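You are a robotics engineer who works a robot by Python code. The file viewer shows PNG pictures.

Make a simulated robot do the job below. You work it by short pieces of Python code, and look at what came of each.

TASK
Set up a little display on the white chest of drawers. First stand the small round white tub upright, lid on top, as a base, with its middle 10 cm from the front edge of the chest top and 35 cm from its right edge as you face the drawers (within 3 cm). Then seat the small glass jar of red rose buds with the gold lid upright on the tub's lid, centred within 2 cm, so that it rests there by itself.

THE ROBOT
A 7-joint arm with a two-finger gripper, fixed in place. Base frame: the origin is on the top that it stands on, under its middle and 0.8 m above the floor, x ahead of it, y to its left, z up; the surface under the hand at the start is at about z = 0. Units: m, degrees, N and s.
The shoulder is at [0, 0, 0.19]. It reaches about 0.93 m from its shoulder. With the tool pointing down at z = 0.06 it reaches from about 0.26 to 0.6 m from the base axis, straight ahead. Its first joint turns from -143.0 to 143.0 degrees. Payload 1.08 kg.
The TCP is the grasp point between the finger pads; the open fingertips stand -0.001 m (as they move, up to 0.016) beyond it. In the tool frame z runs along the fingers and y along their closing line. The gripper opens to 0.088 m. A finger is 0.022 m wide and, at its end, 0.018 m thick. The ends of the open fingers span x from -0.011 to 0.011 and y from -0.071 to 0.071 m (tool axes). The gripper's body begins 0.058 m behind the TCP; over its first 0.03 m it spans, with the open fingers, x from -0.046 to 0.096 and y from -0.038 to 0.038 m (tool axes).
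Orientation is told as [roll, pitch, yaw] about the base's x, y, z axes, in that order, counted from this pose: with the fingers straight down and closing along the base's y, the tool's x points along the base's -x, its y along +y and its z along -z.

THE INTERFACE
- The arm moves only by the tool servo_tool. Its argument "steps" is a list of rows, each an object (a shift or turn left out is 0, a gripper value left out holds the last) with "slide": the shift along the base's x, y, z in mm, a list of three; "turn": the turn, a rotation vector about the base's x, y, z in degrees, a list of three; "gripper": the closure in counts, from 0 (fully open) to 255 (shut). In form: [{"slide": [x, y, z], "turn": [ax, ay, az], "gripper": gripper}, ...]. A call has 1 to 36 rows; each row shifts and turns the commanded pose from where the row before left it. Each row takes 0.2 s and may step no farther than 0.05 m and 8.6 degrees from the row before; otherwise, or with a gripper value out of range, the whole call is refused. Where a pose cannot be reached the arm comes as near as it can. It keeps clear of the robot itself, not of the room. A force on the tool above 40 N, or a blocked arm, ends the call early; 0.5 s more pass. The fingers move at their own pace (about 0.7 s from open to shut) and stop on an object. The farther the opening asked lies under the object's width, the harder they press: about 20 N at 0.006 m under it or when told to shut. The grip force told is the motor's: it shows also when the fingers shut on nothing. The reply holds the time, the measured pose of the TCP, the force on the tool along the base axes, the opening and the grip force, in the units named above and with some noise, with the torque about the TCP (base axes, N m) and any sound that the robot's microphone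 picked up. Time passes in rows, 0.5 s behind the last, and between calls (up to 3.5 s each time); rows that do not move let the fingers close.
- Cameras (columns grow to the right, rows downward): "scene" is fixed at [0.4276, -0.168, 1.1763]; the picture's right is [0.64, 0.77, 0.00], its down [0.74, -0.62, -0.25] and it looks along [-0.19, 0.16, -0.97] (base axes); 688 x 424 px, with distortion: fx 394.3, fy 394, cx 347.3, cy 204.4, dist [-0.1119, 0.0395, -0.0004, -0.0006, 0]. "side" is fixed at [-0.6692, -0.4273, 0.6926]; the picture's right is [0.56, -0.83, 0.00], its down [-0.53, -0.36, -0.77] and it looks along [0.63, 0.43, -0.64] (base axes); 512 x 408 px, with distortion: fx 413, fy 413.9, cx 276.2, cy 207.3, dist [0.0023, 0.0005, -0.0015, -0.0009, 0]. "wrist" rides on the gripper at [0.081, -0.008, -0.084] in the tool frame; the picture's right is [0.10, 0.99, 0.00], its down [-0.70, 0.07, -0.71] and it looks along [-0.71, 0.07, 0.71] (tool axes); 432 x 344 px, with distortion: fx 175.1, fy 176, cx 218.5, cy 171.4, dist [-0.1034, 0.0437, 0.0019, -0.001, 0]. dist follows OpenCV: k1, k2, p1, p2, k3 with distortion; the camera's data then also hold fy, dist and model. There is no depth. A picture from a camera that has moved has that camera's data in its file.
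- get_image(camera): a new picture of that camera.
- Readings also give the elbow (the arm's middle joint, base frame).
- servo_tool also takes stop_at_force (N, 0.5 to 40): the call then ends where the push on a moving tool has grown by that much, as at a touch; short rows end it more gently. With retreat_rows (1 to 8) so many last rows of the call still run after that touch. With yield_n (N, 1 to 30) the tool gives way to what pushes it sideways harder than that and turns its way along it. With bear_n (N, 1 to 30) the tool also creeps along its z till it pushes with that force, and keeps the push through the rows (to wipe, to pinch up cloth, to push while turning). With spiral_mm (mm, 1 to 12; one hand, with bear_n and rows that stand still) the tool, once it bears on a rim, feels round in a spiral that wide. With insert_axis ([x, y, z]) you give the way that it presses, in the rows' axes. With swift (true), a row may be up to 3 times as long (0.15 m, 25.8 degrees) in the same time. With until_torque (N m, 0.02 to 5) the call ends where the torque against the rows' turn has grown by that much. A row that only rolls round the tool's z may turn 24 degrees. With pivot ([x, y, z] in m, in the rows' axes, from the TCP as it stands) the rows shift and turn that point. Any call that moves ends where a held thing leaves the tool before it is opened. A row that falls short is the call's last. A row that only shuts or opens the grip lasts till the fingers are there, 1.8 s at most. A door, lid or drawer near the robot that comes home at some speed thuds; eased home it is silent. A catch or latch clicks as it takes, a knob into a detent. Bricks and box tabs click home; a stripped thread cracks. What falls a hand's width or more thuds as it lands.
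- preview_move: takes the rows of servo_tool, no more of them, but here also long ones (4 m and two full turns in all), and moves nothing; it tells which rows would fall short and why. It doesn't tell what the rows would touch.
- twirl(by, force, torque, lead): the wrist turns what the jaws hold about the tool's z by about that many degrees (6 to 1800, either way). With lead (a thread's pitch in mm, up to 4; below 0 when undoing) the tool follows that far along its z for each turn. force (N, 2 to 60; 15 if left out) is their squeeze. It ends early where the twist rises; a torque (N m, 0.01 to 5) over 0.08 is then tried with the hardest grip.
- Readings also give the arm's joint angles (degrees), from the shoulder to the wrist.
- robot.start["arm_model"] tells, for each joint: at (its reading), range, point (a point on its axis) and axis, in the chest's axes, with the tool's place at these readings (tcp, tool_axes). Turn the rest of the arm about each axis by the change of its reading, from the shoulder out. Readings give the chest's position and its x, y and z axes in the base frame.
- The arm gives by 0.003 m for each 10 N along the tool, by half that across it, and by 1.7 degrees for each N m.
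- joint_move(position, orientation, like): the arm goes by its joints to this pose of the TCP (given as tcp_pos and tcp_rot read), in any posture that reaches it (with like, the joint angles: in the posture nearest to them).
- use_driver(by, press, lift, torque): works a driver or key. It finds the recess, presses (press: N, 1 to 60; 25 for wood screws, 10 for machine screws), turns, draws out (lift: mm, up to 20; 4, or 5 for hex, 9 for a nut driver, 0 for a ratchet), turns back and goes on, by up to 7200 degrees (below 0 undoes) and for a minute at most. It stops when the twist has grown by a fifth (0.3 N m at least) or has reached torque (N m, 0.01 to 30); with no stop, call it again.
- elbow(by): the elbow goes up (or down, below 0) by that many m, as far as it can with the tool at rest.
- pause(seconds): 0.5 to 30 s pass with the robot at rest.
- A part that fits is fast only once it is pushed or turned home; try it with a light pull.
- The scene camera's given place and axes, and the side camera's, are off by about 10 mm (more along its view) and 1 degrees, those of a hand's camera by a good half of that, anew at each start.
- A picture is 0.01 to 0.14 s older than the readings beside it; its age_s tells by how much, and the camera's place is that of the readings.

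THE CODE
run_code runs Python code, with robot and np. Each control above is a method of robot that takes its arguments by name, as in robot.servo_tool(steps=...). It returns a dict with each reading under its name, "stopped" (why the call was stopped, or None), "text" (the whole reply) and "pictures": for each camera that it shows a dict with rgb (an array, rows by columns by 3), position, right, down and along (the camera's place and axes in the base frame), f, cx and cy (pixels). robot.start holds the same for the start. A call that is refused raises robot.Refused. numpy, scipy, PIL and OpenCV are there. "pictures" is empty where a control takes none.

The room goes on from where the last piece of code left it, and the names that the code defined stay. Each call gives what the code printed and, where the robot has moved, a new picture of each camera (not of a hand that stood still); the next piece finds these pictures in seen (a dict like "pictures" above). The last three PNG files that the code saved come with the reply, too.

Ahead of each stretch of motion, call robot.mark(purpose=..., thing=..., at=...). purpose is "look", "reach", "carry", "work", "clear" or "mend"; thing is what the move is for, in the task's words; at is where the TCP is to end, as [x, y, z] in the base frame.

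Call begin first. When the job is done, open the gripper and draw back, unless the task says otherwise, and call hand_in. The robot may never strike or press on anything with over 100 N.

Request:
begin()

```text
The code runs in /workdir/runs/start0.
time: 0.0
tcp_pos: [0.3334, -0.0087, 0.2678]
tcp_rot: [0.0, -0.1, 0.0]
wrist_force: [-0.2, 0.1, 0.7]
torque: [-0.01, -0.01, 0.01]
finger_gap: 0.0881
finger_force: 0.0
joint angles: [1.4, 4.3, 0.2, 28.2, -0.4, 18.2, -1.2]
elbow: [0.1953, -0.0048, 0.6047]
chest position: [0.0005, -0.0017, 0.2744]
chest axes: [[1.0, 0.0, 0.0], [0.0, 1.0, 0.0], [0.0, 0.0, 1.0]]
at 0 s; pictures: scene, wrist, side
```

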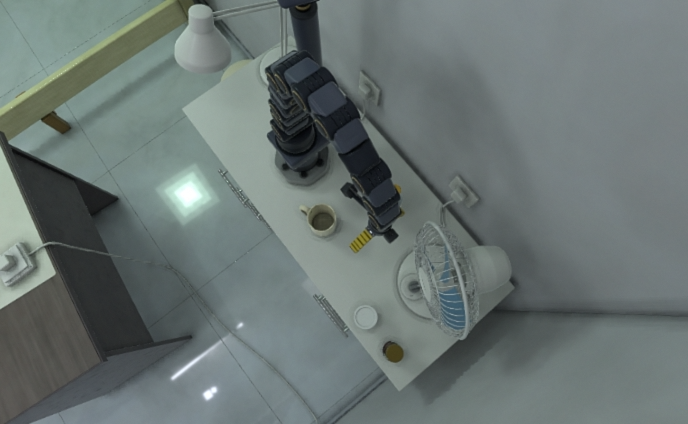

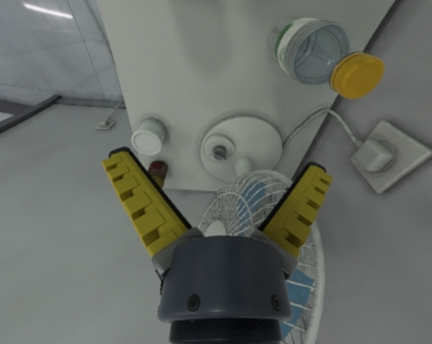

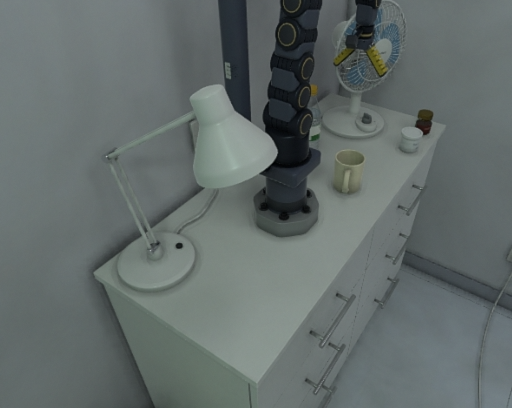

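```python
import cv2, json
from PIL import Image
S=robot.start
print(S.keys())
for k,v in S.items():
    if k not in('pictures','text'): print(k,v)
for c,p in S['pictures'].items():
    print(c,{k:(v if k!='rgb' else v.shape) for k,v in p.items()})
def crop(p,x0,y0,x1,y1,s,name):
    im=p['rgb'] if isinstance(p,dict) else p
    a=cv2.resize(np.ascontiguousarray(im[y0:y1,x0:x1]),None,fx=s,fy=s,interpolation=cv2.INTER_CUBIC)
    Image.fromarray(a).save(name)
P=S['pictures']
crop(P['scene'],280,170,530,410,4,'a.png')
crop(P['side'],300,60,470,220,6,'b.png')
crop(P['wrist'],0,0,432,344,3,'c.png')
```

```text
dict_keys(['stopped', 'text', 'time', 'tcp_pos', 'tcp_rot', 'wrist_force', 'torque', 'finger_gap', 'finger_force', 'joint angles', 'elbow', 'chest position', 'chest axes', 'pictures', 'arm_model'])
stopped None
time 0.0
tcp_pos [0.3334, -0.0087, 0.2678]
tcp_rot [0.0, -0.1, 0.0]
wrist_force [-0.2, 0.1, 0.7]
torque [-0.01, -0.01, 0.01]
finger_gap 0.0881
finger_force 0.0
joint angles [1.4, 4.3, 0.2, 28.2, -0.4, 18.2, -1.2]
elbow [0.1953, -0.0048, 0.6047]
chest position [0.0005, -0.0017, 0.2744]
chest axes [[1.0, 0.0, 0.0], [0.0, 1.0, 0.0], [0.0, 0.0, 1.0]]
arm_model {'at': [1.41, 4.29, 0.19, 28.17, -0.43, 18.16, -1.24], 'range': [[-141.0, 141.0], [-24.0, 37.0], [-36.0, 36.0], [-17.0, 37.0], [-164.0, 164.0], [-39.0, 39.0], [-172.0, 172.0]], 'point': [[0.0, 0.0, -0.085], [0.0125, -0.0003, 0.1114], [0.0375, -0.0011, 0.2207], [0.1947, -0.0059, 0.3304], [0.2403, -0.0069, 0.2978], [0.3346, -0.0089, 0.1682], [0.3346, -0.0089, 0.1082]], 'axis': [[0.0, 0.0, -1.0], [0.0738, 2.9991, 0.0], [1.9493, -0.048, -0.445], [0.1041, 3.9986, 0.0252], [0.8137, -0.0175, -0.581], [0.065, 2.9993, 0.0006], [-0.0002, 0.0002, -1.0]], 'slides': [False, False, False, False, False, False, False], 'tcp':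 [0.3346, -0.0089, -0.0067], 'tool_axes': [[-1.0, 0.0, 0.0002], [0.0, 1.0, 0.0002], [-0.0002, 0.0002, -1.0]]}
scene {'position': array([ 0.4276, -0.168 ,  1.1763]), 'right': array([0.6393, 0.769 , 0.    ]), 'down': array([ 0.745 , -0.6193, -0.2477]), 'along': array([-0.1905,  0.1584, -0.9688]), 'f': 394.3, 'cx': 347.3, 'cy': 204.4, 'fy': 394.0, 'dist': array([-0.1119,  0.0395, -0.0004, -0.0006,  0.    ]), 'model': 'radial', 'age_s': 0.057, 'rgb': (424, 688, 3)}
wrist {'position': array([ 0.2531, -0.0187,  0.3519]), 'right': array([-0.1009,  0.9949,  0.0023]), 'down': array([0.702 , 0.0695, 0.7088]), 'along': array([ 0.705 ,  0.0731, -0.7054]), 'f': 175.1, 'cx': 218.5, 'cy': 171.4, 'fy': 176.0, 'dist': array([-0.1034,  0.0437,  0.0019, -0.001 ,  0.    ]), 'model': 'radial', 'age_s': 0.031, 'rgb': (344, 432, 3)}
side {'position': array([-0.6692, -0.4273,  0.6926]), 'right': array([ 0.5641, -0.8257,  0.    ]), 'down': array([-0.5283, -0.361 , -0.7685]), 'along': array([ 0.6345,  0.4335, -0.6399]), 'f': 413.0, 'cx': 276.2, 'cy': 207.3, 'fy': 413.9, 'dist': array([ 0.0023,  0.0005, -0.0015, -0.0009,  0.    ]), 'model': 'radial', 'age_s': 0.098, 'rgb': (408, 512, 3)}
at 0 s; pictures: a.png, b.png, c.png
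```

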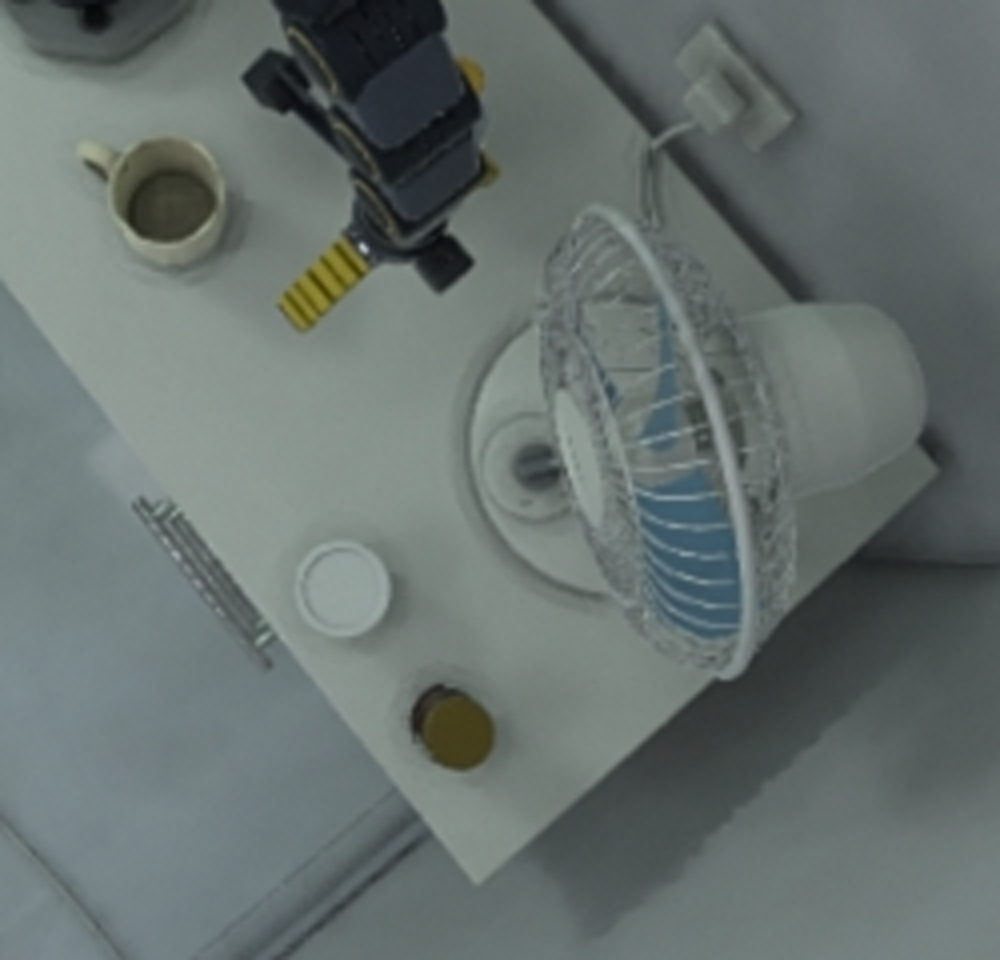

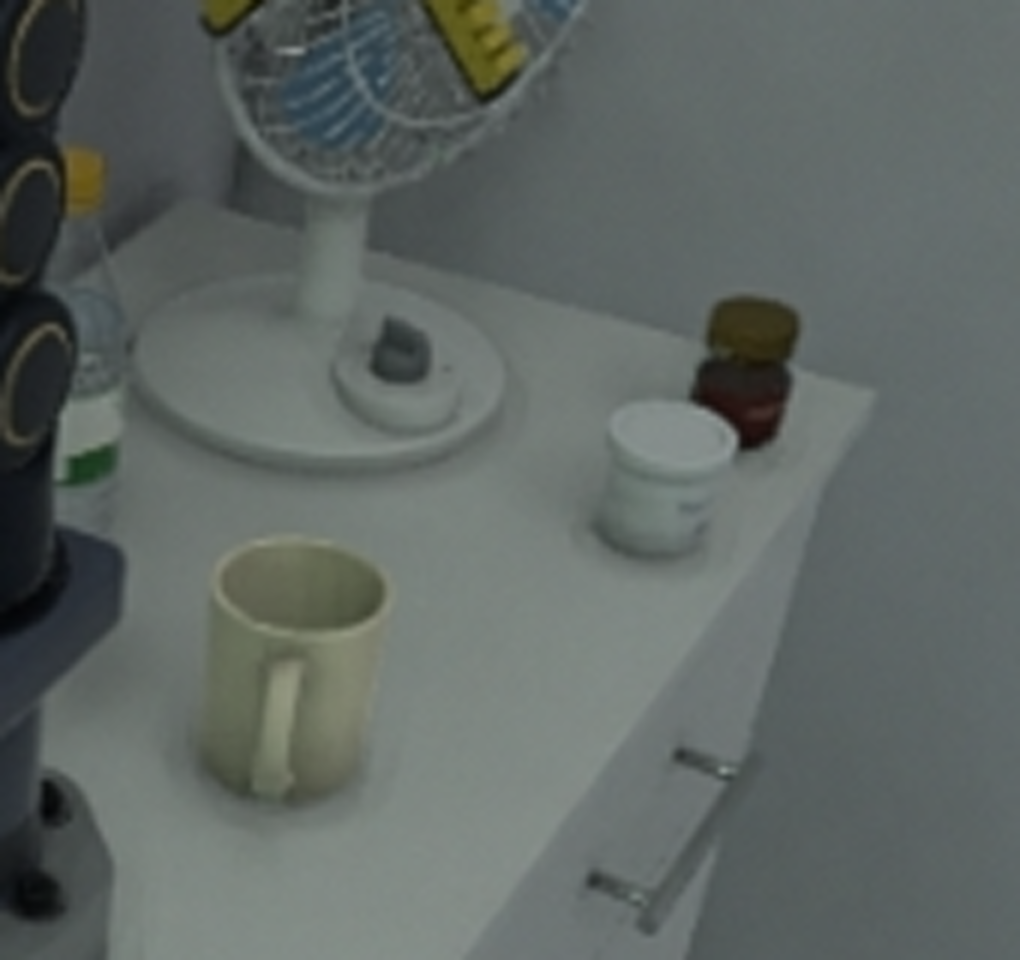

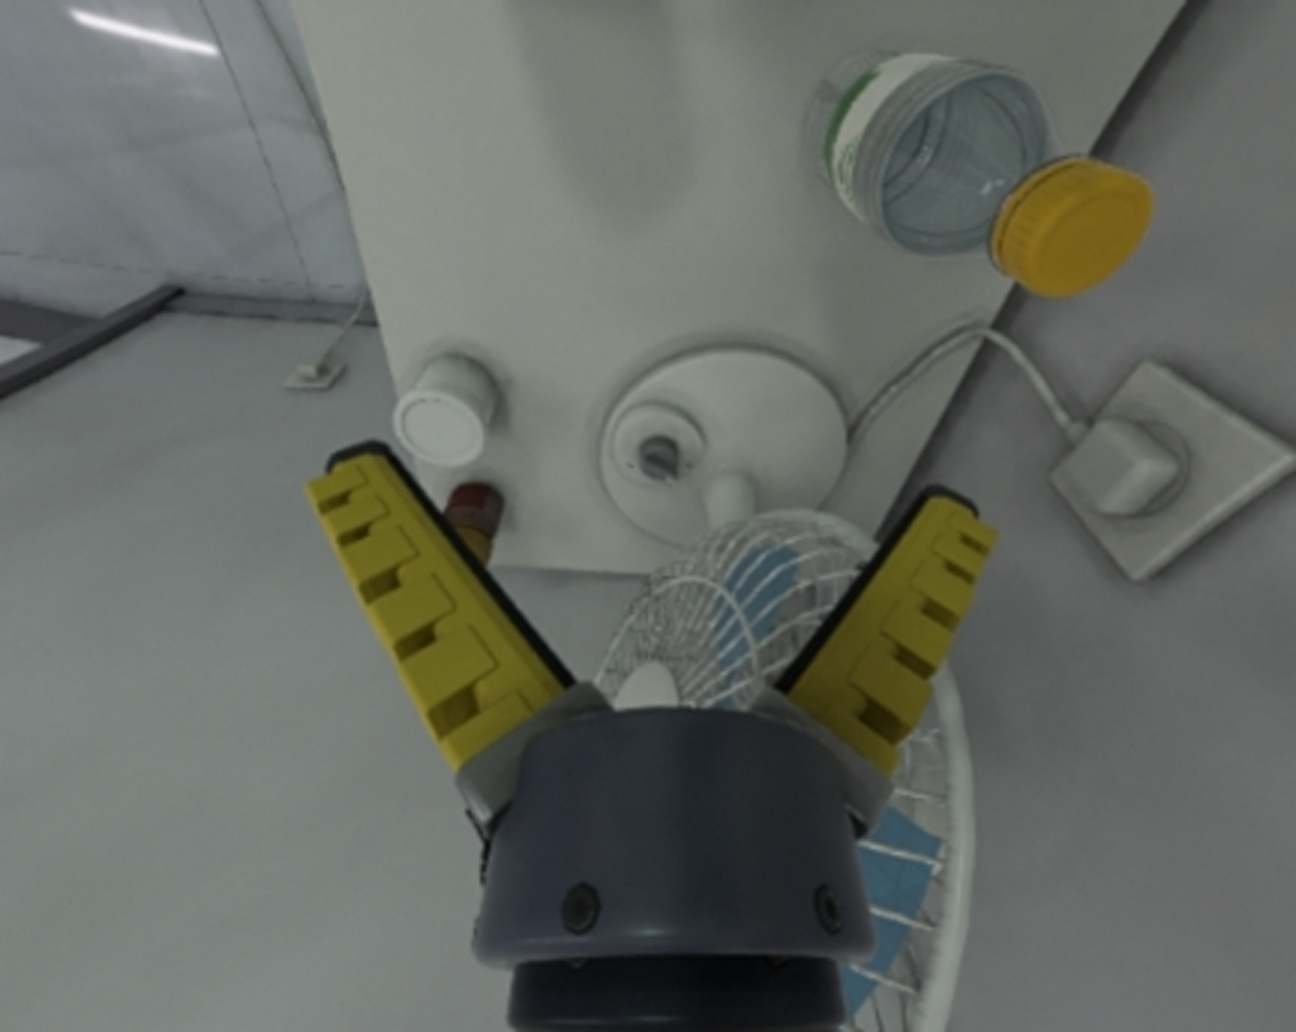

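```python
def K(p): return np.array([[p['f'],0,p['cx']],[0,p['fy'],p['cy']],[0,0,1.]])
def Rm(p): return np.array([p['right'],p['down'],p['along']],float)
def ray(p,u,v):
    n=cv2.undistortPointsIter(np.array([[[u,v]]],float),K(p),np.array(p['dist'],float),None,None,(cv2.TERM_CRITERIA_COUNT|cv2.TERM_CRITERIA_EPS,100,1e-10))[0,0]
    d=Rm(p).T@np.array([n[0],n[1],1.]); return d/np.linalg.norm(d)
def onz(p,u,v,z=0):
    d=ray(p,u,v); o=np.array(p['position']); return o+d*(z-o[2])/d[2]
def proj(p,X):
    X=np.atleast_2d(np.array(X,float)); c=(X-np.array(p['position']))@Rm(p).T
    r,_=cv2.projectPoints(c,np.zeros(3),np.zeros(3),K(p),np.array(p['dist'],float)); return r[:,0,:]
def tri(obs):
    A=np.zeros((3,3));b=np.zeros(3)
    for p,u,v in obs:
        d=ray(p,u,v);M=np.eye(3)-np.outer(d,d);A+=M;b+=M@np.array(p['position'])
    X=np.linalg.solve(A,b)
    return X,[np.round(proj(p,X)[0]-[u,v],1) for p,u,v in obs]
def avg(cam,n=8):
    ps=[]
    for i in range(n):
        r=robot.get_image(camera=cam); ps.append(r['pictures'][cam])
    q=dict(ps[-1]); q['rgb']=np.mean([p['rgb'].astype(float) for p in ps],0).round().astype(np.uint8); return q
np.set_printoptions(precision=4,suppress=True)
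A0={c:avg(c) for c in ('scene','side','wrist')}
def enh(im,lo=1,hi=99.5):
    a,b=np.percentile(im,[lo,hi]); return np.clip((im.astype(float)-a)/(b-a)*255,0,255).astype(np.uint8)
def zoom(p,x0,y0,x1,y1,s,name,grid=10,pts=None,e=True):
    im=p['rgb'][y0:y1,x0:x1]
    if e: im=enh(im)
    a=cv2.resize(np.ascontiguousarray(im),None,fx=s,fy=s,interpolation=cv2.INTER_CUBIC)
    if grid:
        for x in range((x0//grid+1)*grid,x1,grid):
            X=int((x-x0+.5)*s); cv2.line(a,(X,0),(X,8),(255,0,0),1); cv2.putText(a,str(x),(X-12,20),0,0.4,(255,0,0),1)
        for y in range((y0//grid+1)*grid,y1,grid):
            Y=int((y-y0+.5)*s); cv2.line(a,(0,Y),(8,Y),(255,0,0),1); cv2.putText(a,str(y),(10,Y+4),0,0.4,(255,0,0),1)
    if pts is not None:
        for u,v in pts:
            cv2.circle(a,(int((u-x0+.5)*s),int((v-y0+.5)*s)),1,(255,0,255),-1)
    if name: Image.fromarray(a).save(name)
    return a
zoom(A0['scene'],335,290,425,400,10,'a.png')
zoom(A0['side'],385,95,455,165,14,'b.png')
zoom(A0['wrist'],110,100,200,200,10,'c.png')
sc,sd,wr=A0['scene'],A0['side'],A0['wrist']
for n,(u,v) in dict(FR=(399,390.5),BR=(514,287),FL=(182,109)).items(): print(n,onz(sc,u,v))
for n,(u,v) in dict(FR=(445.5,125),BR=(332,93),FL=(257,385),BL=(93,273)).items(): print(n,onz(sd,u,v))
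print(tri([(sc,365.5,316.8),(sd,411.7,132),(wr,146,142)]))
print(tri([(sc,394.5,352.7),(sd,425.2,112.5)]))
```

```text
FR [ 0.7054 -0.2095  0.    ]
BR [0.7118 0.2448 0.    ]
FL [-0.415  -0.1917  0.    ]
FR [ 0.7101 -0.1905  0.    ]
BR [0.7168 0.2549 0.    ]
FL [-0.3971 -0.2013  0.    ]
BL [-0.396  0.247  0.   ]
(array([ 0.4812, -0.146 ,  0.0606]), [array([ 0.4, -2.4]), array([1.5, 1.5]), array([0.1, 2.8])])
(array([ 0.6045, -0.1453,  0.077 ]), [array([ 1.7, -2.4]), array([2.4, 0.4])])
at 0 s; pictures: a.png, b.png, c.png
```

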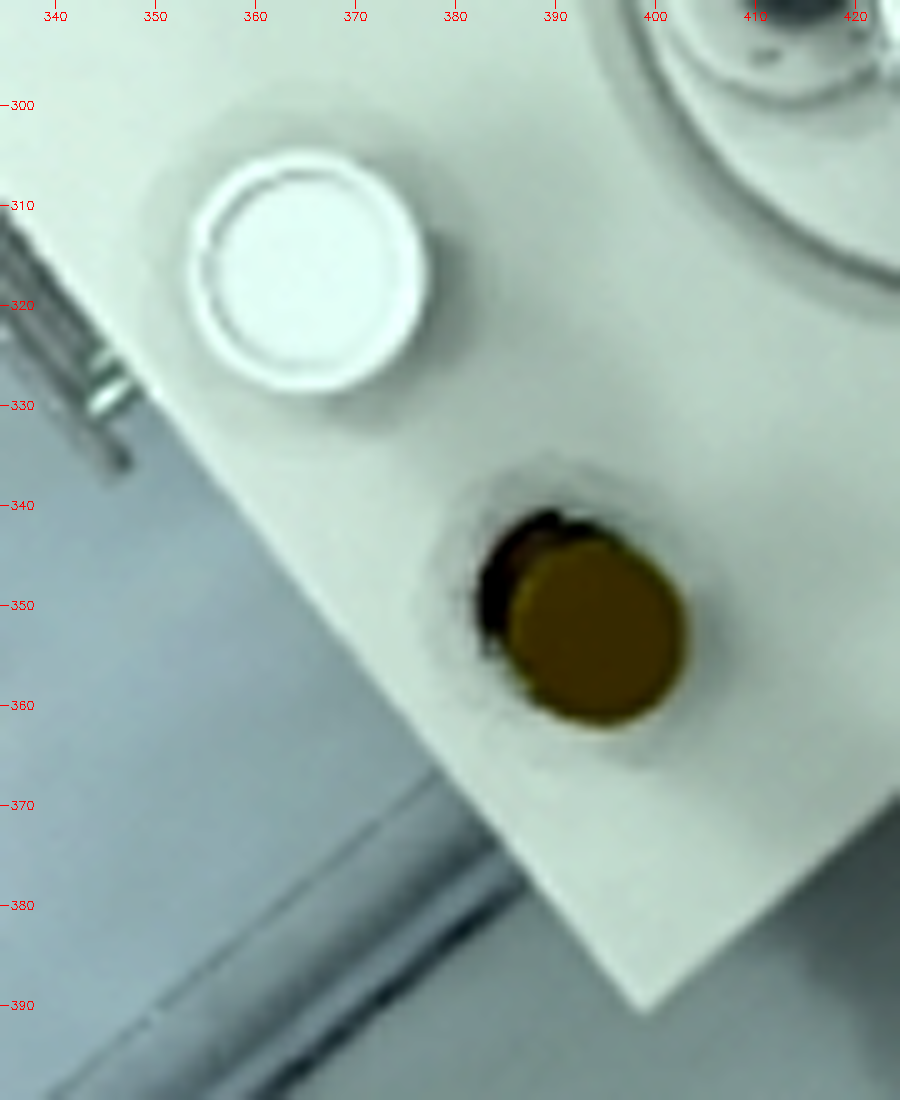

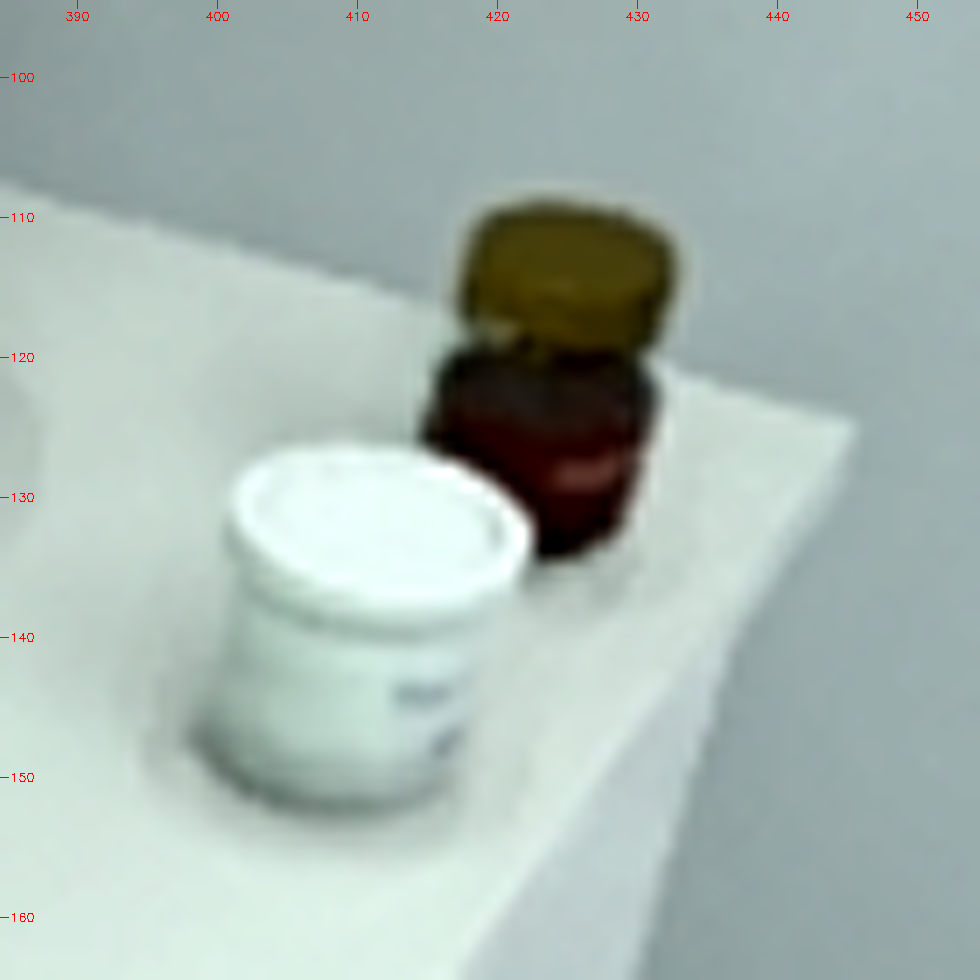

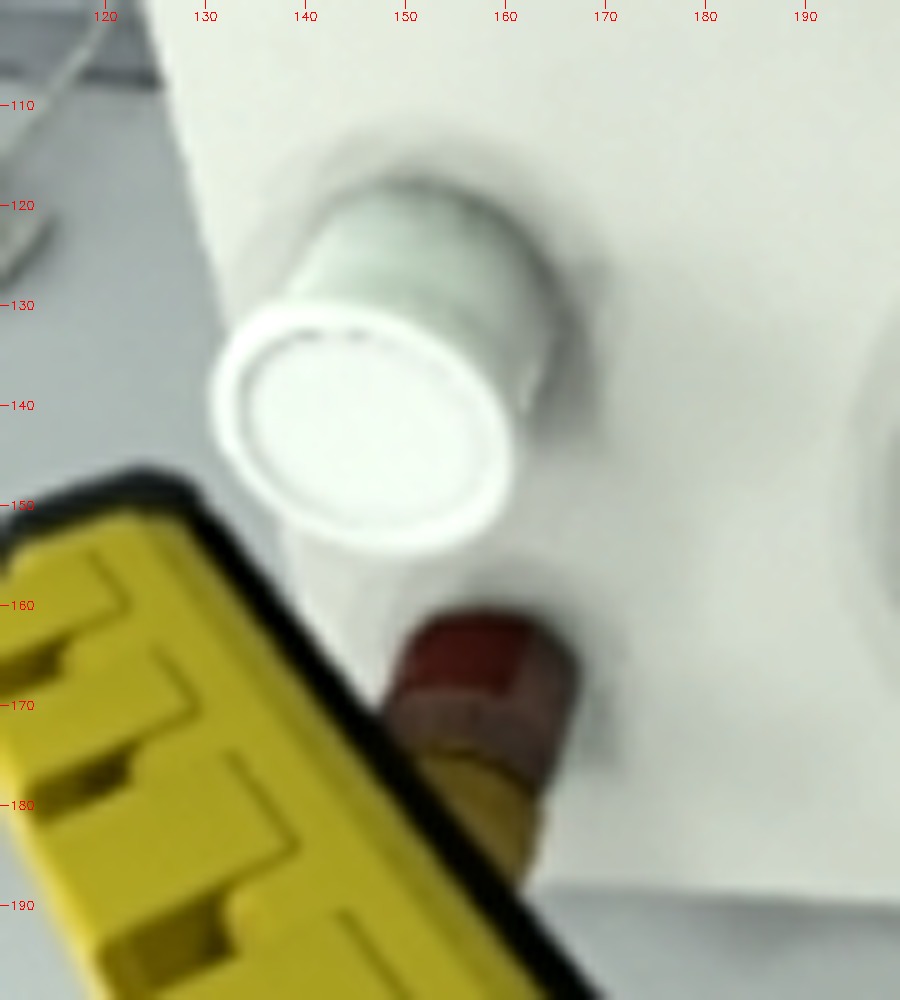

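```python
a=zoom(sc,260,130,420,270,7,'a.png')
b=zoom(sd,320,0,420,140,8,'b.png')
t=[zoom(sc,165,92,205,132,10,None),zoom(sc,495,267,535,307,10,None),zoom(sd,237,365,277,405,10,None),zoom(sd,75,253,115,293,10,None),zoom(sd,312,73,352,113,10,None),zoom(sd,425,105,465,145,10,None)]
Image.fromarray(np.vstack([np.hstack(t[:3]),np.hstack(t[3:])])).save('c.png')
```

```text
at 0 s; pictures: a.png, b.png, c.png
```

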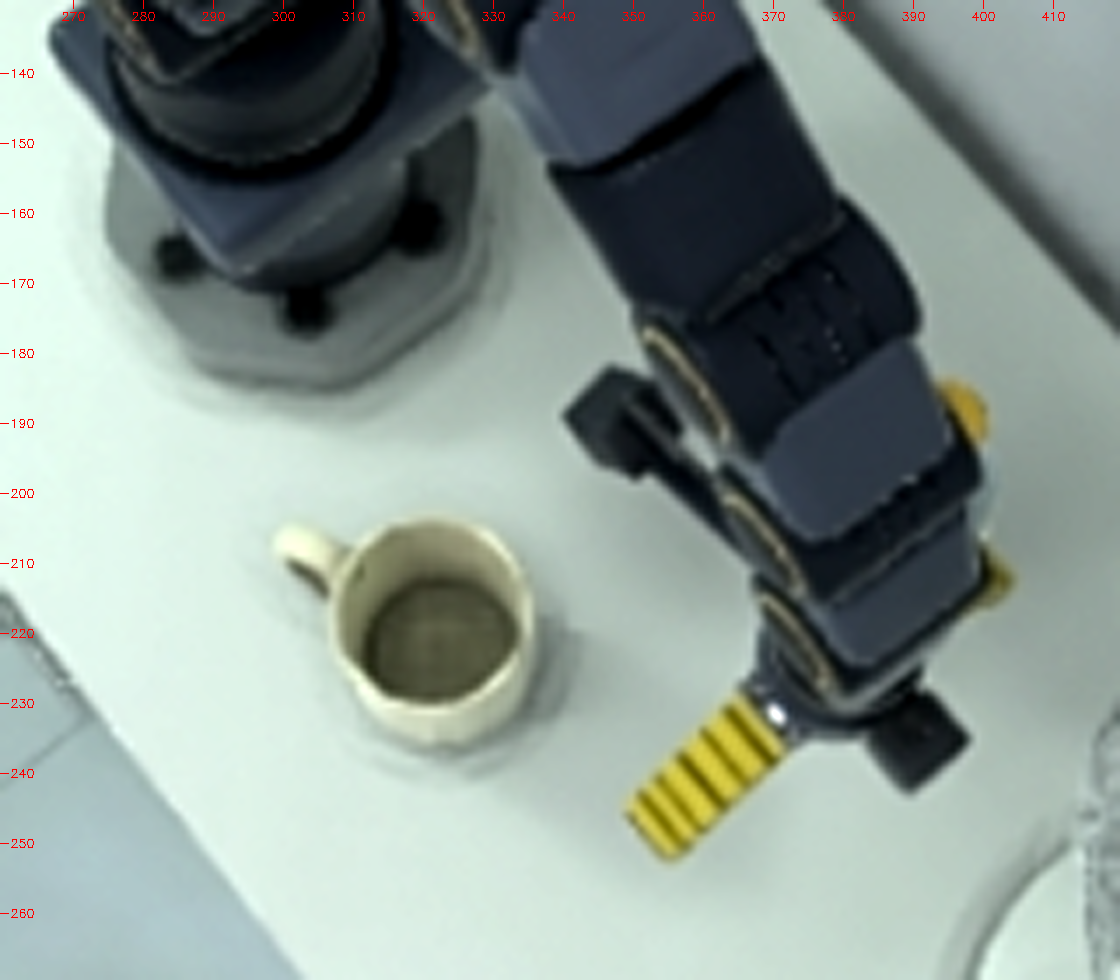

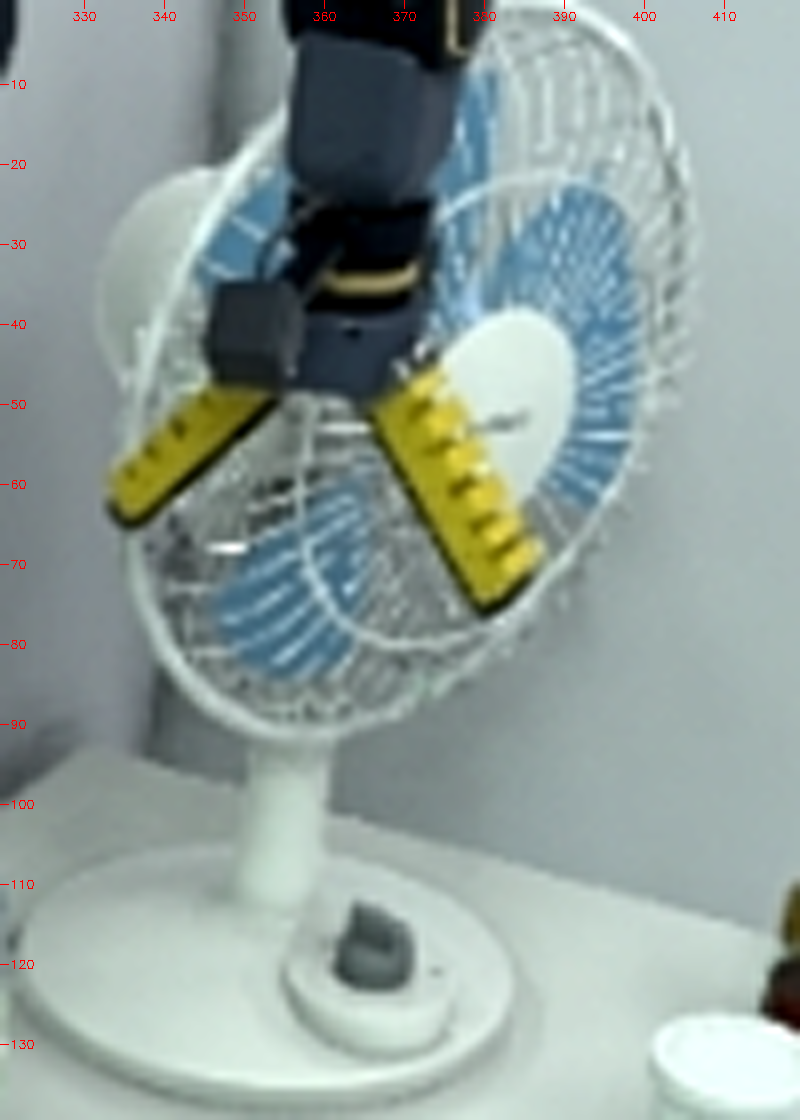

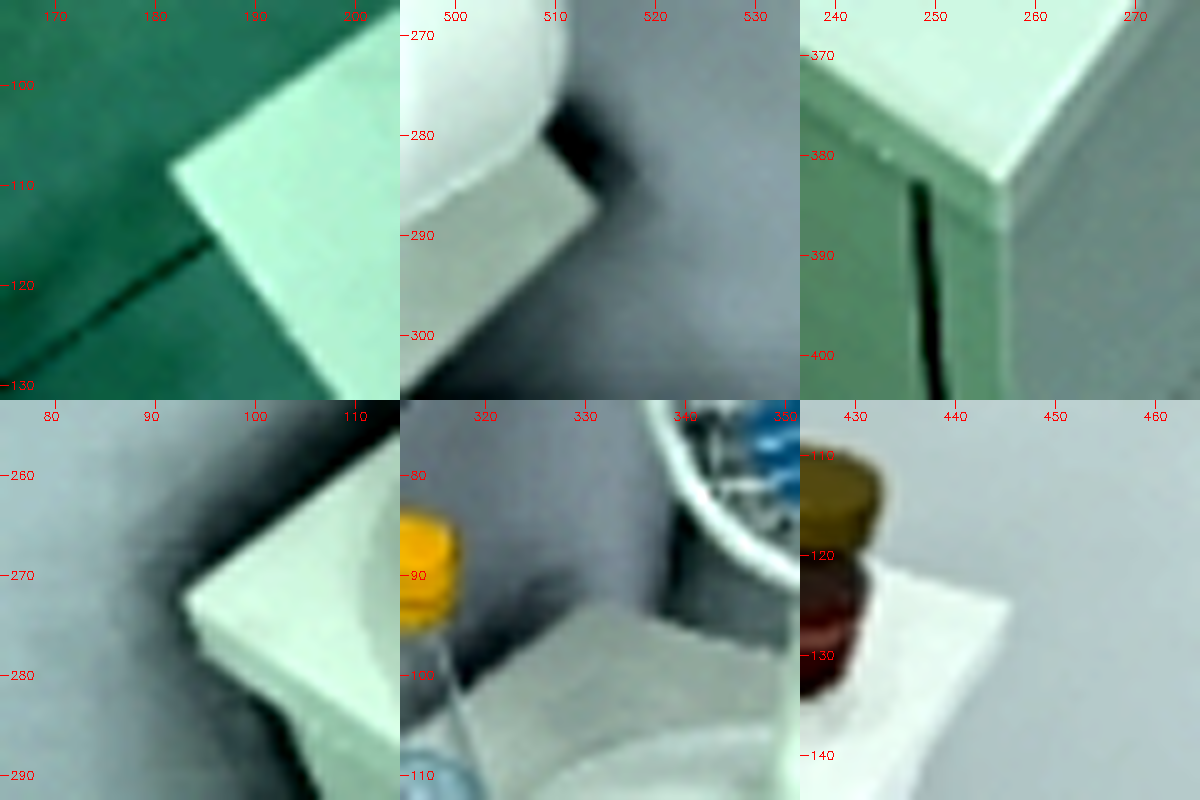

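```python
zoom(wr,90,130,345,290,5,'a.png',e=False)
from scipy.spatial.transform import Rotation as Rot
R0=np.diag([-1.,1,-1])
def Rtool(rpy): return Rot.from_euler('xyz',rpy,degrees=True).as_matrix()@R0
def totool(p,r):
    Rt=Rtool(r['tcp_rot']); q=dict(p); q['position']=Rt.T@(np.array(p['position'])-np.array(r['tcp_pos']))
    for k in('right','down','along'): q[k]=Rt.T@np.array(p[k])
    return q
wt=totool(wr,S); print({k:wt[k] for k in('position','right','down','along')})
def onx(p,u,v,x):
    d=ray(p,u,v); o=np.array(p['position']); return o+d*(x-o[0])/d[0]
for uv in [(191,227),(129,149),(123,146.5),(109,152),(102,161),(259,230),(309,164),(314,162),(325,168),(333,177)]:
    print(uv,onx(wt,*uv,0.011),onx(wt,*uv,0.009))
zoom(wr,0,0,432,220,3,'b.png',grid=20)
```

```text
{'position': array([ 0.0802, -0.01  , -0.0842]), 'right': array([ 0.1009,  0.9949, -0.0025]), 'down': array([-0.7032,  0.0695, -0.7076]), 'along': array([-0.7038,  0.0731,  0.7066])}
(191, 227) [ 0.011  -0.0146 -0.049 ] [ 0.009  -0.0147 -0.048 ]
(129, 149) [ 0.011  -0.0576 -0.0009] [ 0.009  -0.059   0.0015]
(123, 146.5) [ 0.011  -0.0621  0.0011] [ 0.009  -0.0636  0.0036]
(109, 152) [ 0.011  -0.0683 -0.0049] [ 0.009  -0.0699 -0.0026]
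(102, 161) [ 0.011  -0.0687 -0.0129] [ 0.009  -0.0704 -0.0109]
(259, 230) [ 0.011   0.0149 -0.049 ] [ 0.009   0.0156 -0.048 ]
(309, 164) [ 0.011   0.0569 -0.002 ] [0.009  0.0588 0.0003]
(314, 162) [0.011  0.0615 0.0005] [0.009  0.0636 0.0029]
(325, 168) [ 0.011   0.0673 -0.0047] [ 0.009   0.0696 -0.0024]
(333, 177) [ 0.011   0.0692 -0.0125] [ 0.009   0.0715 -0.0104]
at 0 s; pictures: a.png, b.png
```

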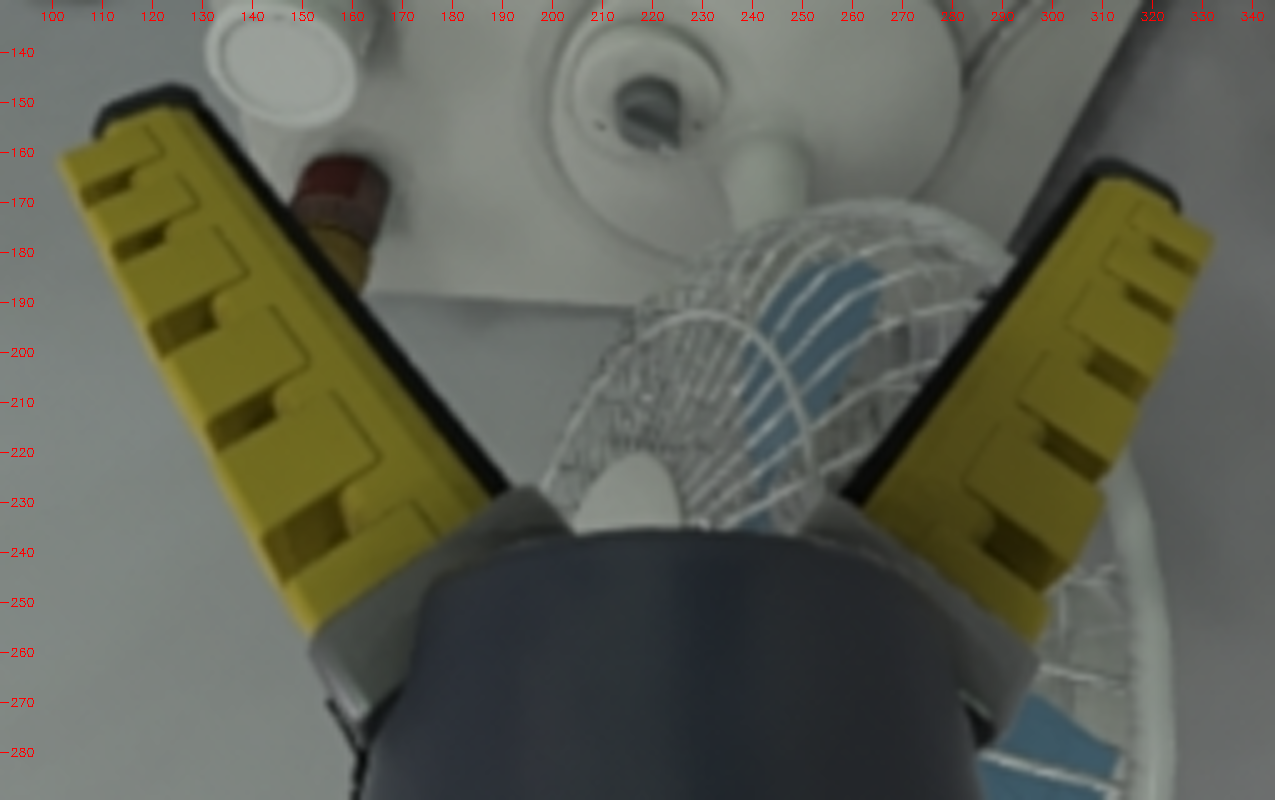

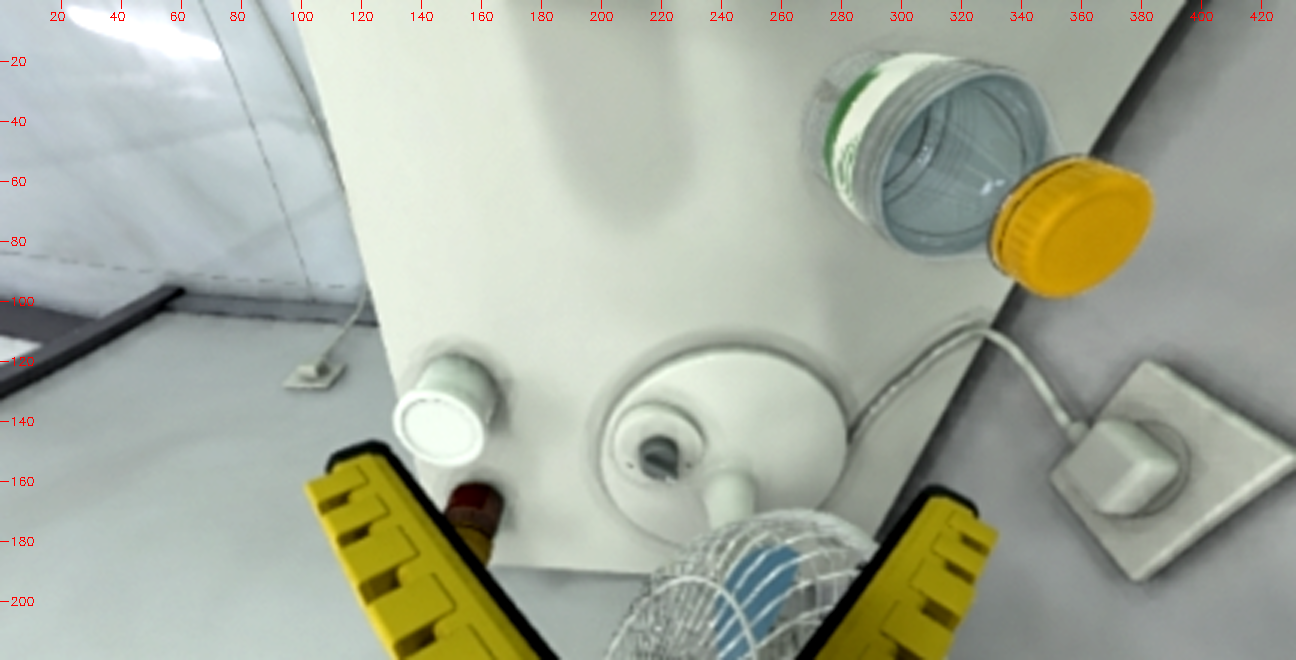

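```python
from scipy.optimize import least_squares
from scipy.ndimage import map_coordinates, gaussian_filter
def edgepts(p,pts,normals,w=3,sign=0,ch=None):
    g=p['rgb'].astype(float); g=g.mean(2) if ch is None else g@np.array(ch)
    out=[]
    for q,n in zip(pts,normals):
        t=np.arange(-w,w+.01,.1); n=np.array(n)/np.linalg.norm(n)
        v=map_coordinates(g,[q[1]+t*n[1],q[0]+t*n[0]],order=3,mode='nearest'); d=np.gradient(v)
        d=np.abs(d) if sign==0 else d*sign
        i=np.argmax(d); out.append(np.array(q)+t[i]*n)
    return np.array(out)
def lineedge(p,a,b,n=8,**k):
    a=np.array(a,float);b=np.array(b,float);d=b-a;nn=np.array([-d[1],d[0]])
    return edgepts(p,[a+d*t for t in np.linspace(0,1,n)],[nn]*n,**k)
wf=lineedge(wr,(98,5),(130,125),w=4); wrr=lineedge(wr,(167,188.5),(212,191),n=4); wb=np.vstack([lineedge(wr,(392,4),(364,46),n=3),lineedge(wr,(324,120),(296,170),n=3)])
zoom(wr,0,0,432,220,3,'b.png',grid=20,pts=np.vstack([wf,wrr,wb]))
print(np.array([onz(wr,*q) for q in np.vstack([wf,wrr,wb])]))
def adj(p,d):
    q=dict(p); R=Rot.from_rotvec(d[3:]).as_matrix(); q['position']=np.array(p['position'])+d[:3]
    for k in('right','down','along'): q[k]=R@np.array(p[k])
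    return q
def circ(c,r,n=72):
    a=np.linspace(0,2*np.pi,n,endpoint=False); return np.c_[c[0]+r*np.cos(a),c[1]+r*np.sin(a),np.full(n,c[2])]
def ellpts(p,c,a,b,ang,angs,**k):
    R=np.array([[np.cos(ang),-np.sin(ang)],[np.sin(ang),np.cos(ang)]]);t=np.radians(angs)
    pts=np.c_[a*np.cos(t),b*np.sin(t)]@R.T+c; nn=np.c_[np.cos(t)/a,np.sin(t)/b]@R.T
    return edgepts(p,pts,nn,**k)
tsc=ellpts(sc,(365.3,316.6),11.9,12,0,np.arange(0,360,20),w=1.5,sign=-1)
twr=ellpts(wr,(145.7,142),15.6,12,0.4,np.arange(0,360,20),w=1.5,sign=-1)
tsd=ellpts(sd,(411.7,132),10.8,5.7,0.17,np.arange(170,371,20),w=1.2,sign=-1)
jsc=ellpts(sc,(394.3,352.7),9,9.3,0,np.arange(-40,140,20),w=1.5,sign=1)
Image.fromarray(np.hstack([zoom(sc,345,300,410,370,8,None,pts=np.vstack([tsc,jsc])),zoom(wr,120,105,180,175,8,None,pts=twr),zoom(sd,390,95,440,165,8,None,pts=tsd)])).save('a.png')
TCP0=np.array(S['tcp_pos'])
def res(x,show=False):
    c1,c2,c3=adj(sc,x[0:6]),adj(sd,x[6:12]),adj(wr,x[12:18])
    xl,xr,yf,yb,yaw=x[18:23]; Rz=Rot.from_rotvec([0,0,yaw]).as_matrix()
    C=lambda a,b:Rz@np.array([a,b,0])
    r={}
    r['pri']=np.r_[x[0:3]/.008,x[3:6]/.012,x[6:9]/.008,x[9:12]/.012,x[12:15]/.004,x[15:18]/.007,yaw/.02]
    r['sc']=np.r_[proj(c1,C(xr,yf))[0]-(398.8,391),proj(c1,C(xr,yb))[0]-(514.5,287.3),proj(c1,C(xl,yf))[0]-(181.2,108.3)]/.5
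    r['sd']=np.r_[proj(c2,C(xr,yf))[0]-(445.9,124.8),proj(c2,C(xr,yb))[0]-(331,92.3),proj(c2,C(xl,yf))[0]-(256.5,382.6),proj(c2,C(xl,yb))[0]-(92.5,272.3)]/.5
    r['wr']=np.r_[[((Rz.T@onz(c3,*q))[1]-yf)/.002 for q in wf],[((Rz.T@onz(c3,*q))[0]-xr)/.004 for q in wrr],[((Rz.T@onz(c3,*q))[1]-yb)/.003 for q in wb]]
    tx,ty,tz,tr=x[23:27]
    r['tub']=np.concatenate([[(np.linalg.norm(onz(c,*q,tz)[:2]-[tx,ty])-tr)/s for q in qs] for c,qs,s in((c1,tsc,.002),(c2,tsd,.004),(c3,twr,.002))])
    jx,jy,jz,jr=x[27:31]
    r['jar']=np.r_[[(np.linalg.norm(onz(c1,*q,jz)[:2]-[jx,jy])-jr)/.002 for q in jsc],(proj(c1,[jx,jy,jz])[0]-(394.5,352.9))/.7,(proj(c2,[jx,jy,jz])[0]-(425.3,112.6))/.7]
    # fingers: tips seen from side, scene and wrist
    r['fin']=np.r_[(proj(c2,TCP0+[-.005,-.060,0.001])[0]-(380,76.3))/1.2,(proj(c2,TCP0+[-.005,.060,0.001])[0]-(335.3,65.5))/1.2,(proj(c1,TCP0+[0,-.071,0.011])[0]-(351.8,249))/1.0]
    w=totool(c3,S); f=lambda a,b:(onx(w,*a,.011)-onx(w,*b,.011)*[1,-1,1])[1:]
    r['sym']=np.r_[f((191,227),(259,230)),f((123,146.5),(314,162)),f((102,161),(333,177))]/.0007
    if show:
        for k in r: print(k,np.round(r[k],1))
    return np.concatenate(list(r.values()))
x0=np.r_[np.zeros(18),-.4,.71,-.2,.25,0,.48,-.146,.06,.033,.604,-.145,.077,.025]
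sol=least_squares(res,x0,loss='soft_l1',x_scale=.01); X=sol.x; res(X,True)
sig=np.sqrt(np.diag(np.linalg.inv(sol.jac.T@sol.jac)))
print(X[:18].reshape(3,6)); print('chest',X[18:23],sig[18:23]);print('tub',X[23:27],sig[23:27]);print('jar',X[27:],sig[27:])
c1,c2,c3=adj(sc,X[0:6]),adj(sd,X[6:12]),adj(wr,X[12:18])
print('fan ring ctr',tri([(c1,446,280),(c2,370,45)]),'badge',tri([(c1,424.5,284),(c2,382,52),(c3,215,236)]))
print('mug',tri([(c1,321.3,217),(c2,350,157.5)]),'bottle',tri([(c2,311,87),(c3,361,74)]))
```

```text
[[ 0.2711 -0.1983 -0.    ]
 [ 0.2893 -0.1985  0.    ]
 [ 0.3122 -0.2043  0.    ]
 [ 0.3352 -0.1986  0.    ]
 [ 0.3636 -0.1992  0.    ]
 [ 0.3957 -0.1991  0.    ]
 [ 0.4323 -0.1991  0.    ]
 [ 0.4742 -0.1992  0.    ]
 [ 0.6937 -0.1371  0.    ]
 [ 0.6934 -0.0896  0.    ]
 [ 0.6932 -0.042   0.    ]
 [ 0.6926  0.0059  0.    ]
 [ 0.2297  0.239   0.    ]
 [ 0.25    0.2392  0.    ]
 [ 0.2759  0.2389  0.    ]
 [ 0.4156  0.239   0.    ]
 [ 0.4866  0.2385  0.    ]
 [ 0.5763  0.2389  0.    ]]
pri [-1.1  0.5 -3.2 -0.1 -0.4  1.3 -0.5  0.3  0.6 -0.6  0.4 -0.4 -0.2 -0.1
  1.4  0.3  0.2  0.2 -0. ]
sc [ 0.4 -0.1 -0.3  0.4  0.   0.3]
sd [-0.1 -0.1 -0.5  0.7 -0.3  0.1  0.1 -0.1]
wr [ 0.4  0.4 -2.5  0.4  0.1  0.2  0.2  0.2  0.1 -0.  -0.  -0.2 -0.1 -0.1
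 -0.2 -0.1 -0.2 -0.1]
tub [ 0.3  0.2  0.  -0.  -0.2 -0.2 -0.2  0.1 -0.3 -0.1  0.1  0.2  0.2 -0.2
 -0.2 -0.3 -0.2 -0.  -0.1 -0.  -0.   0.1 -0.2 -0.1 -0.1 -0.1 -0.3 -0.1
  0.1 -0.3  0.1  0.3  0.5  0.1  0.4  0.1  0.1 -0.3 -0.4  0.   0.9  0.1
  0.2  0.1  0.   0.  -0.4]
jar [-0.1 -0.  -0.2 -0.1  0.1 -0.1  0.3 -0.   0.2 -0.1  0.1  0.5  0.1]
fin [-0.9 -0.5  1.7 -0.  -0.2 -1.1]
sym [ 0.   0.1 -0.8  0.9  0.8 -0.5]
[[-0.0086  0.0043 -0.0252 -0.0007 -0.0049  0.0156]
 [-0.0039  0.0023  0.0047 -0.0071  0.0052 -0.0049]
 [-0.0006 -0.0004  0.0055  0.0018  0.0014  0.0015]]
chest [-0.3999  0.6983 -0.2015  0.2441 -0.0003] [0.0056 0.0039 0.0024 0.003  0.005 ]
tub [ 0.4797 -0.1476  0.0605  0.0319] [0.0028 0.0019 0.0015 0.0004]
jar [ 0.6    -0.1472  0.0714  0.0233] [0.0036 0.0023 0.0031 0.0011]
fan ring ctr (array([0.5202, 0.0409, 0.2701]), [array([ 0.5, -0.7]), array([0.6, 0.2])]) badge (array([ 0.4979, -0.0014,  0.2557]), [array([-0., -0.]), array([-1.9,  3.3]), array([-2.1,  7.2])])
mug (array([ 0.1969, -0.0736,  0.093 ]), [array([-0.1,  0.2]), array([-0.3, -0. ])]) bottle (array([0.2777, 0.0988, 0.2133]), [array([0.4, 0.5]), array([2.7, 0.3])])
at 0 s; pictures: b.png, a.png
```

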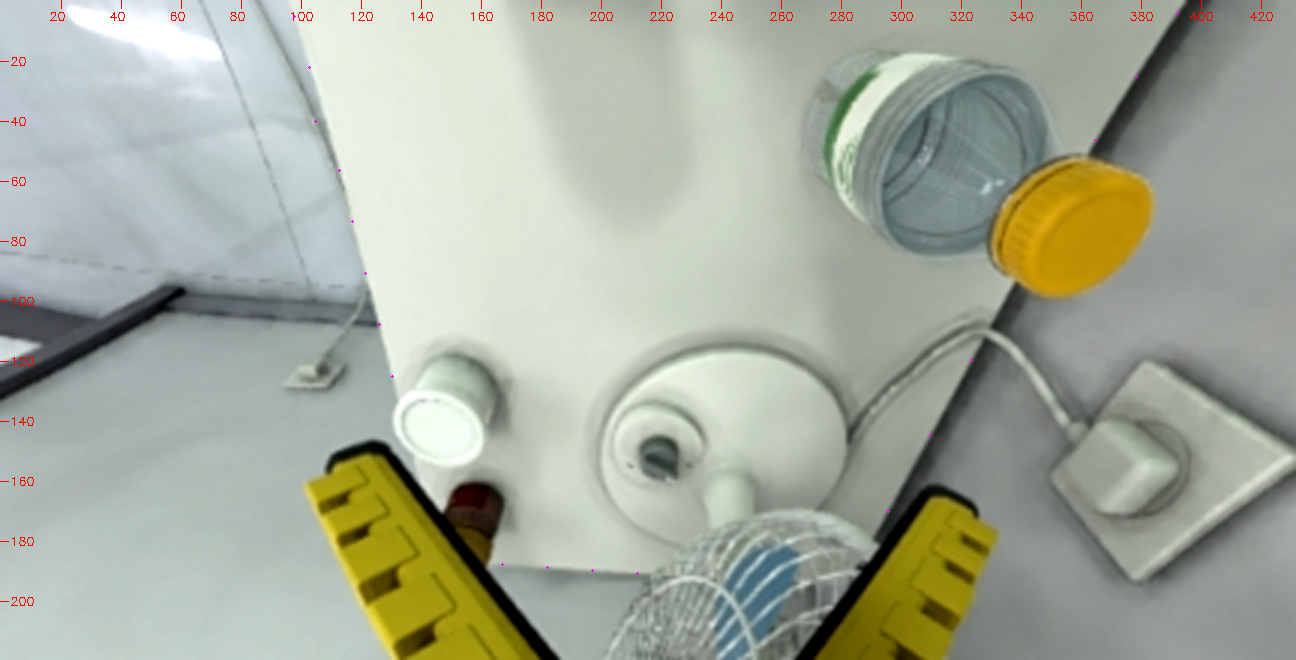

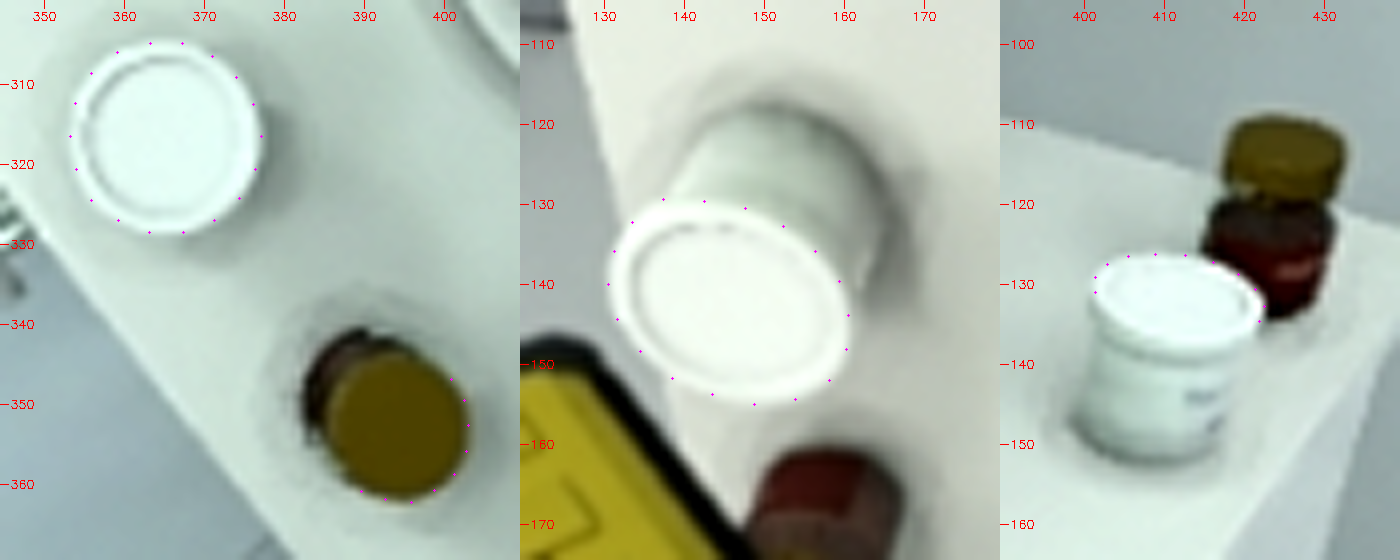

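```python
cur=S
def ori(yaw,lean=0):
    # lean>0: fingers point outward (away from base) along yaw direction
    return Rot.from_euler('z',yaw,degrees=True)*Rot.from_euler('y',-lean,degrees=True)
def curR(): return Rot.from_euler('xyz',cur['tcp_rot'],degrees=True)
def longrows(poses):
    p=np.array(cur['tcp_pos']);R=curR();rows=[]
    for q,Q in poses:
        rows.append(dict(slide=list((np.array(q)-p)*1000),turn=list((Q*R.inv()).as_rotvec(degrees=True))));p=np.array(q);R=Q
    return rows
print(robot.preview_move(steps=longrows([([.48,-.148,.12],ori(-15)),([.48,-.148,.057],ori(-15)),([.48,-.148,.09],ori(-15)),([.35,-.1,.09],ori(-15)),([.35,-.1,.057],ori(-15)),([.35,-.1,.14],ori(-15))]))['text'])
for lean in (0,5,8,12,16):
    o=ori(-14,lean)
    print(lean,robot.preview_move(steps=longrows([([.35,-.1,.14],ori(-15)),([.59,-.147,.125],o),([.6,-.147,.066],o),([.59,-.145,.16],o),([.35,-.1,.16],o),([.35,-.1,.122],o),([.34,-.1,.22],o)]))['text'])
for uv in [(428,221),(462,339),(440,327),(416,270),(416,240),(425,305)]: print(uv,onz(c1,*uv,.27))
for uv in [(397,280),(410,312),(428,318)]: print(uv,onz(c1,*uv,.01))
```

```text
every row is in reach
0 would fall short: row 2, 3, 4 (row 2: the arm can't take that pose from this posture; short by 0.005 m and 0.0 degrees; another posture of the arm reaches the last pose)
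5 every row is in reach
8 every row is in reach
12 every row is in reach
16 every row is in reach
(428, 221) [0.3946 0.0965 0.27  ]
(462, 339) [ 0.6386 -0.0181  0.27  ]
(440, 327) [ 0.5884 -0.0385  0.27  ]
(416, 270) [0.4613 0.0016 0.27  ]
(416, 240) [0.4103 0.046  0.27  ]
(425, 305) [ 0.5319 -0.0331  0.27  ]
(397, 280) [ 0.4609 -0.0108  0.01  ]
(410, 312) [ 0.5528 -0.0402  0.01  ]
(428, 318) [ 0.5979 -0.0116  0.01  ]
at 0 s; pictures: scene, wrist, side
```

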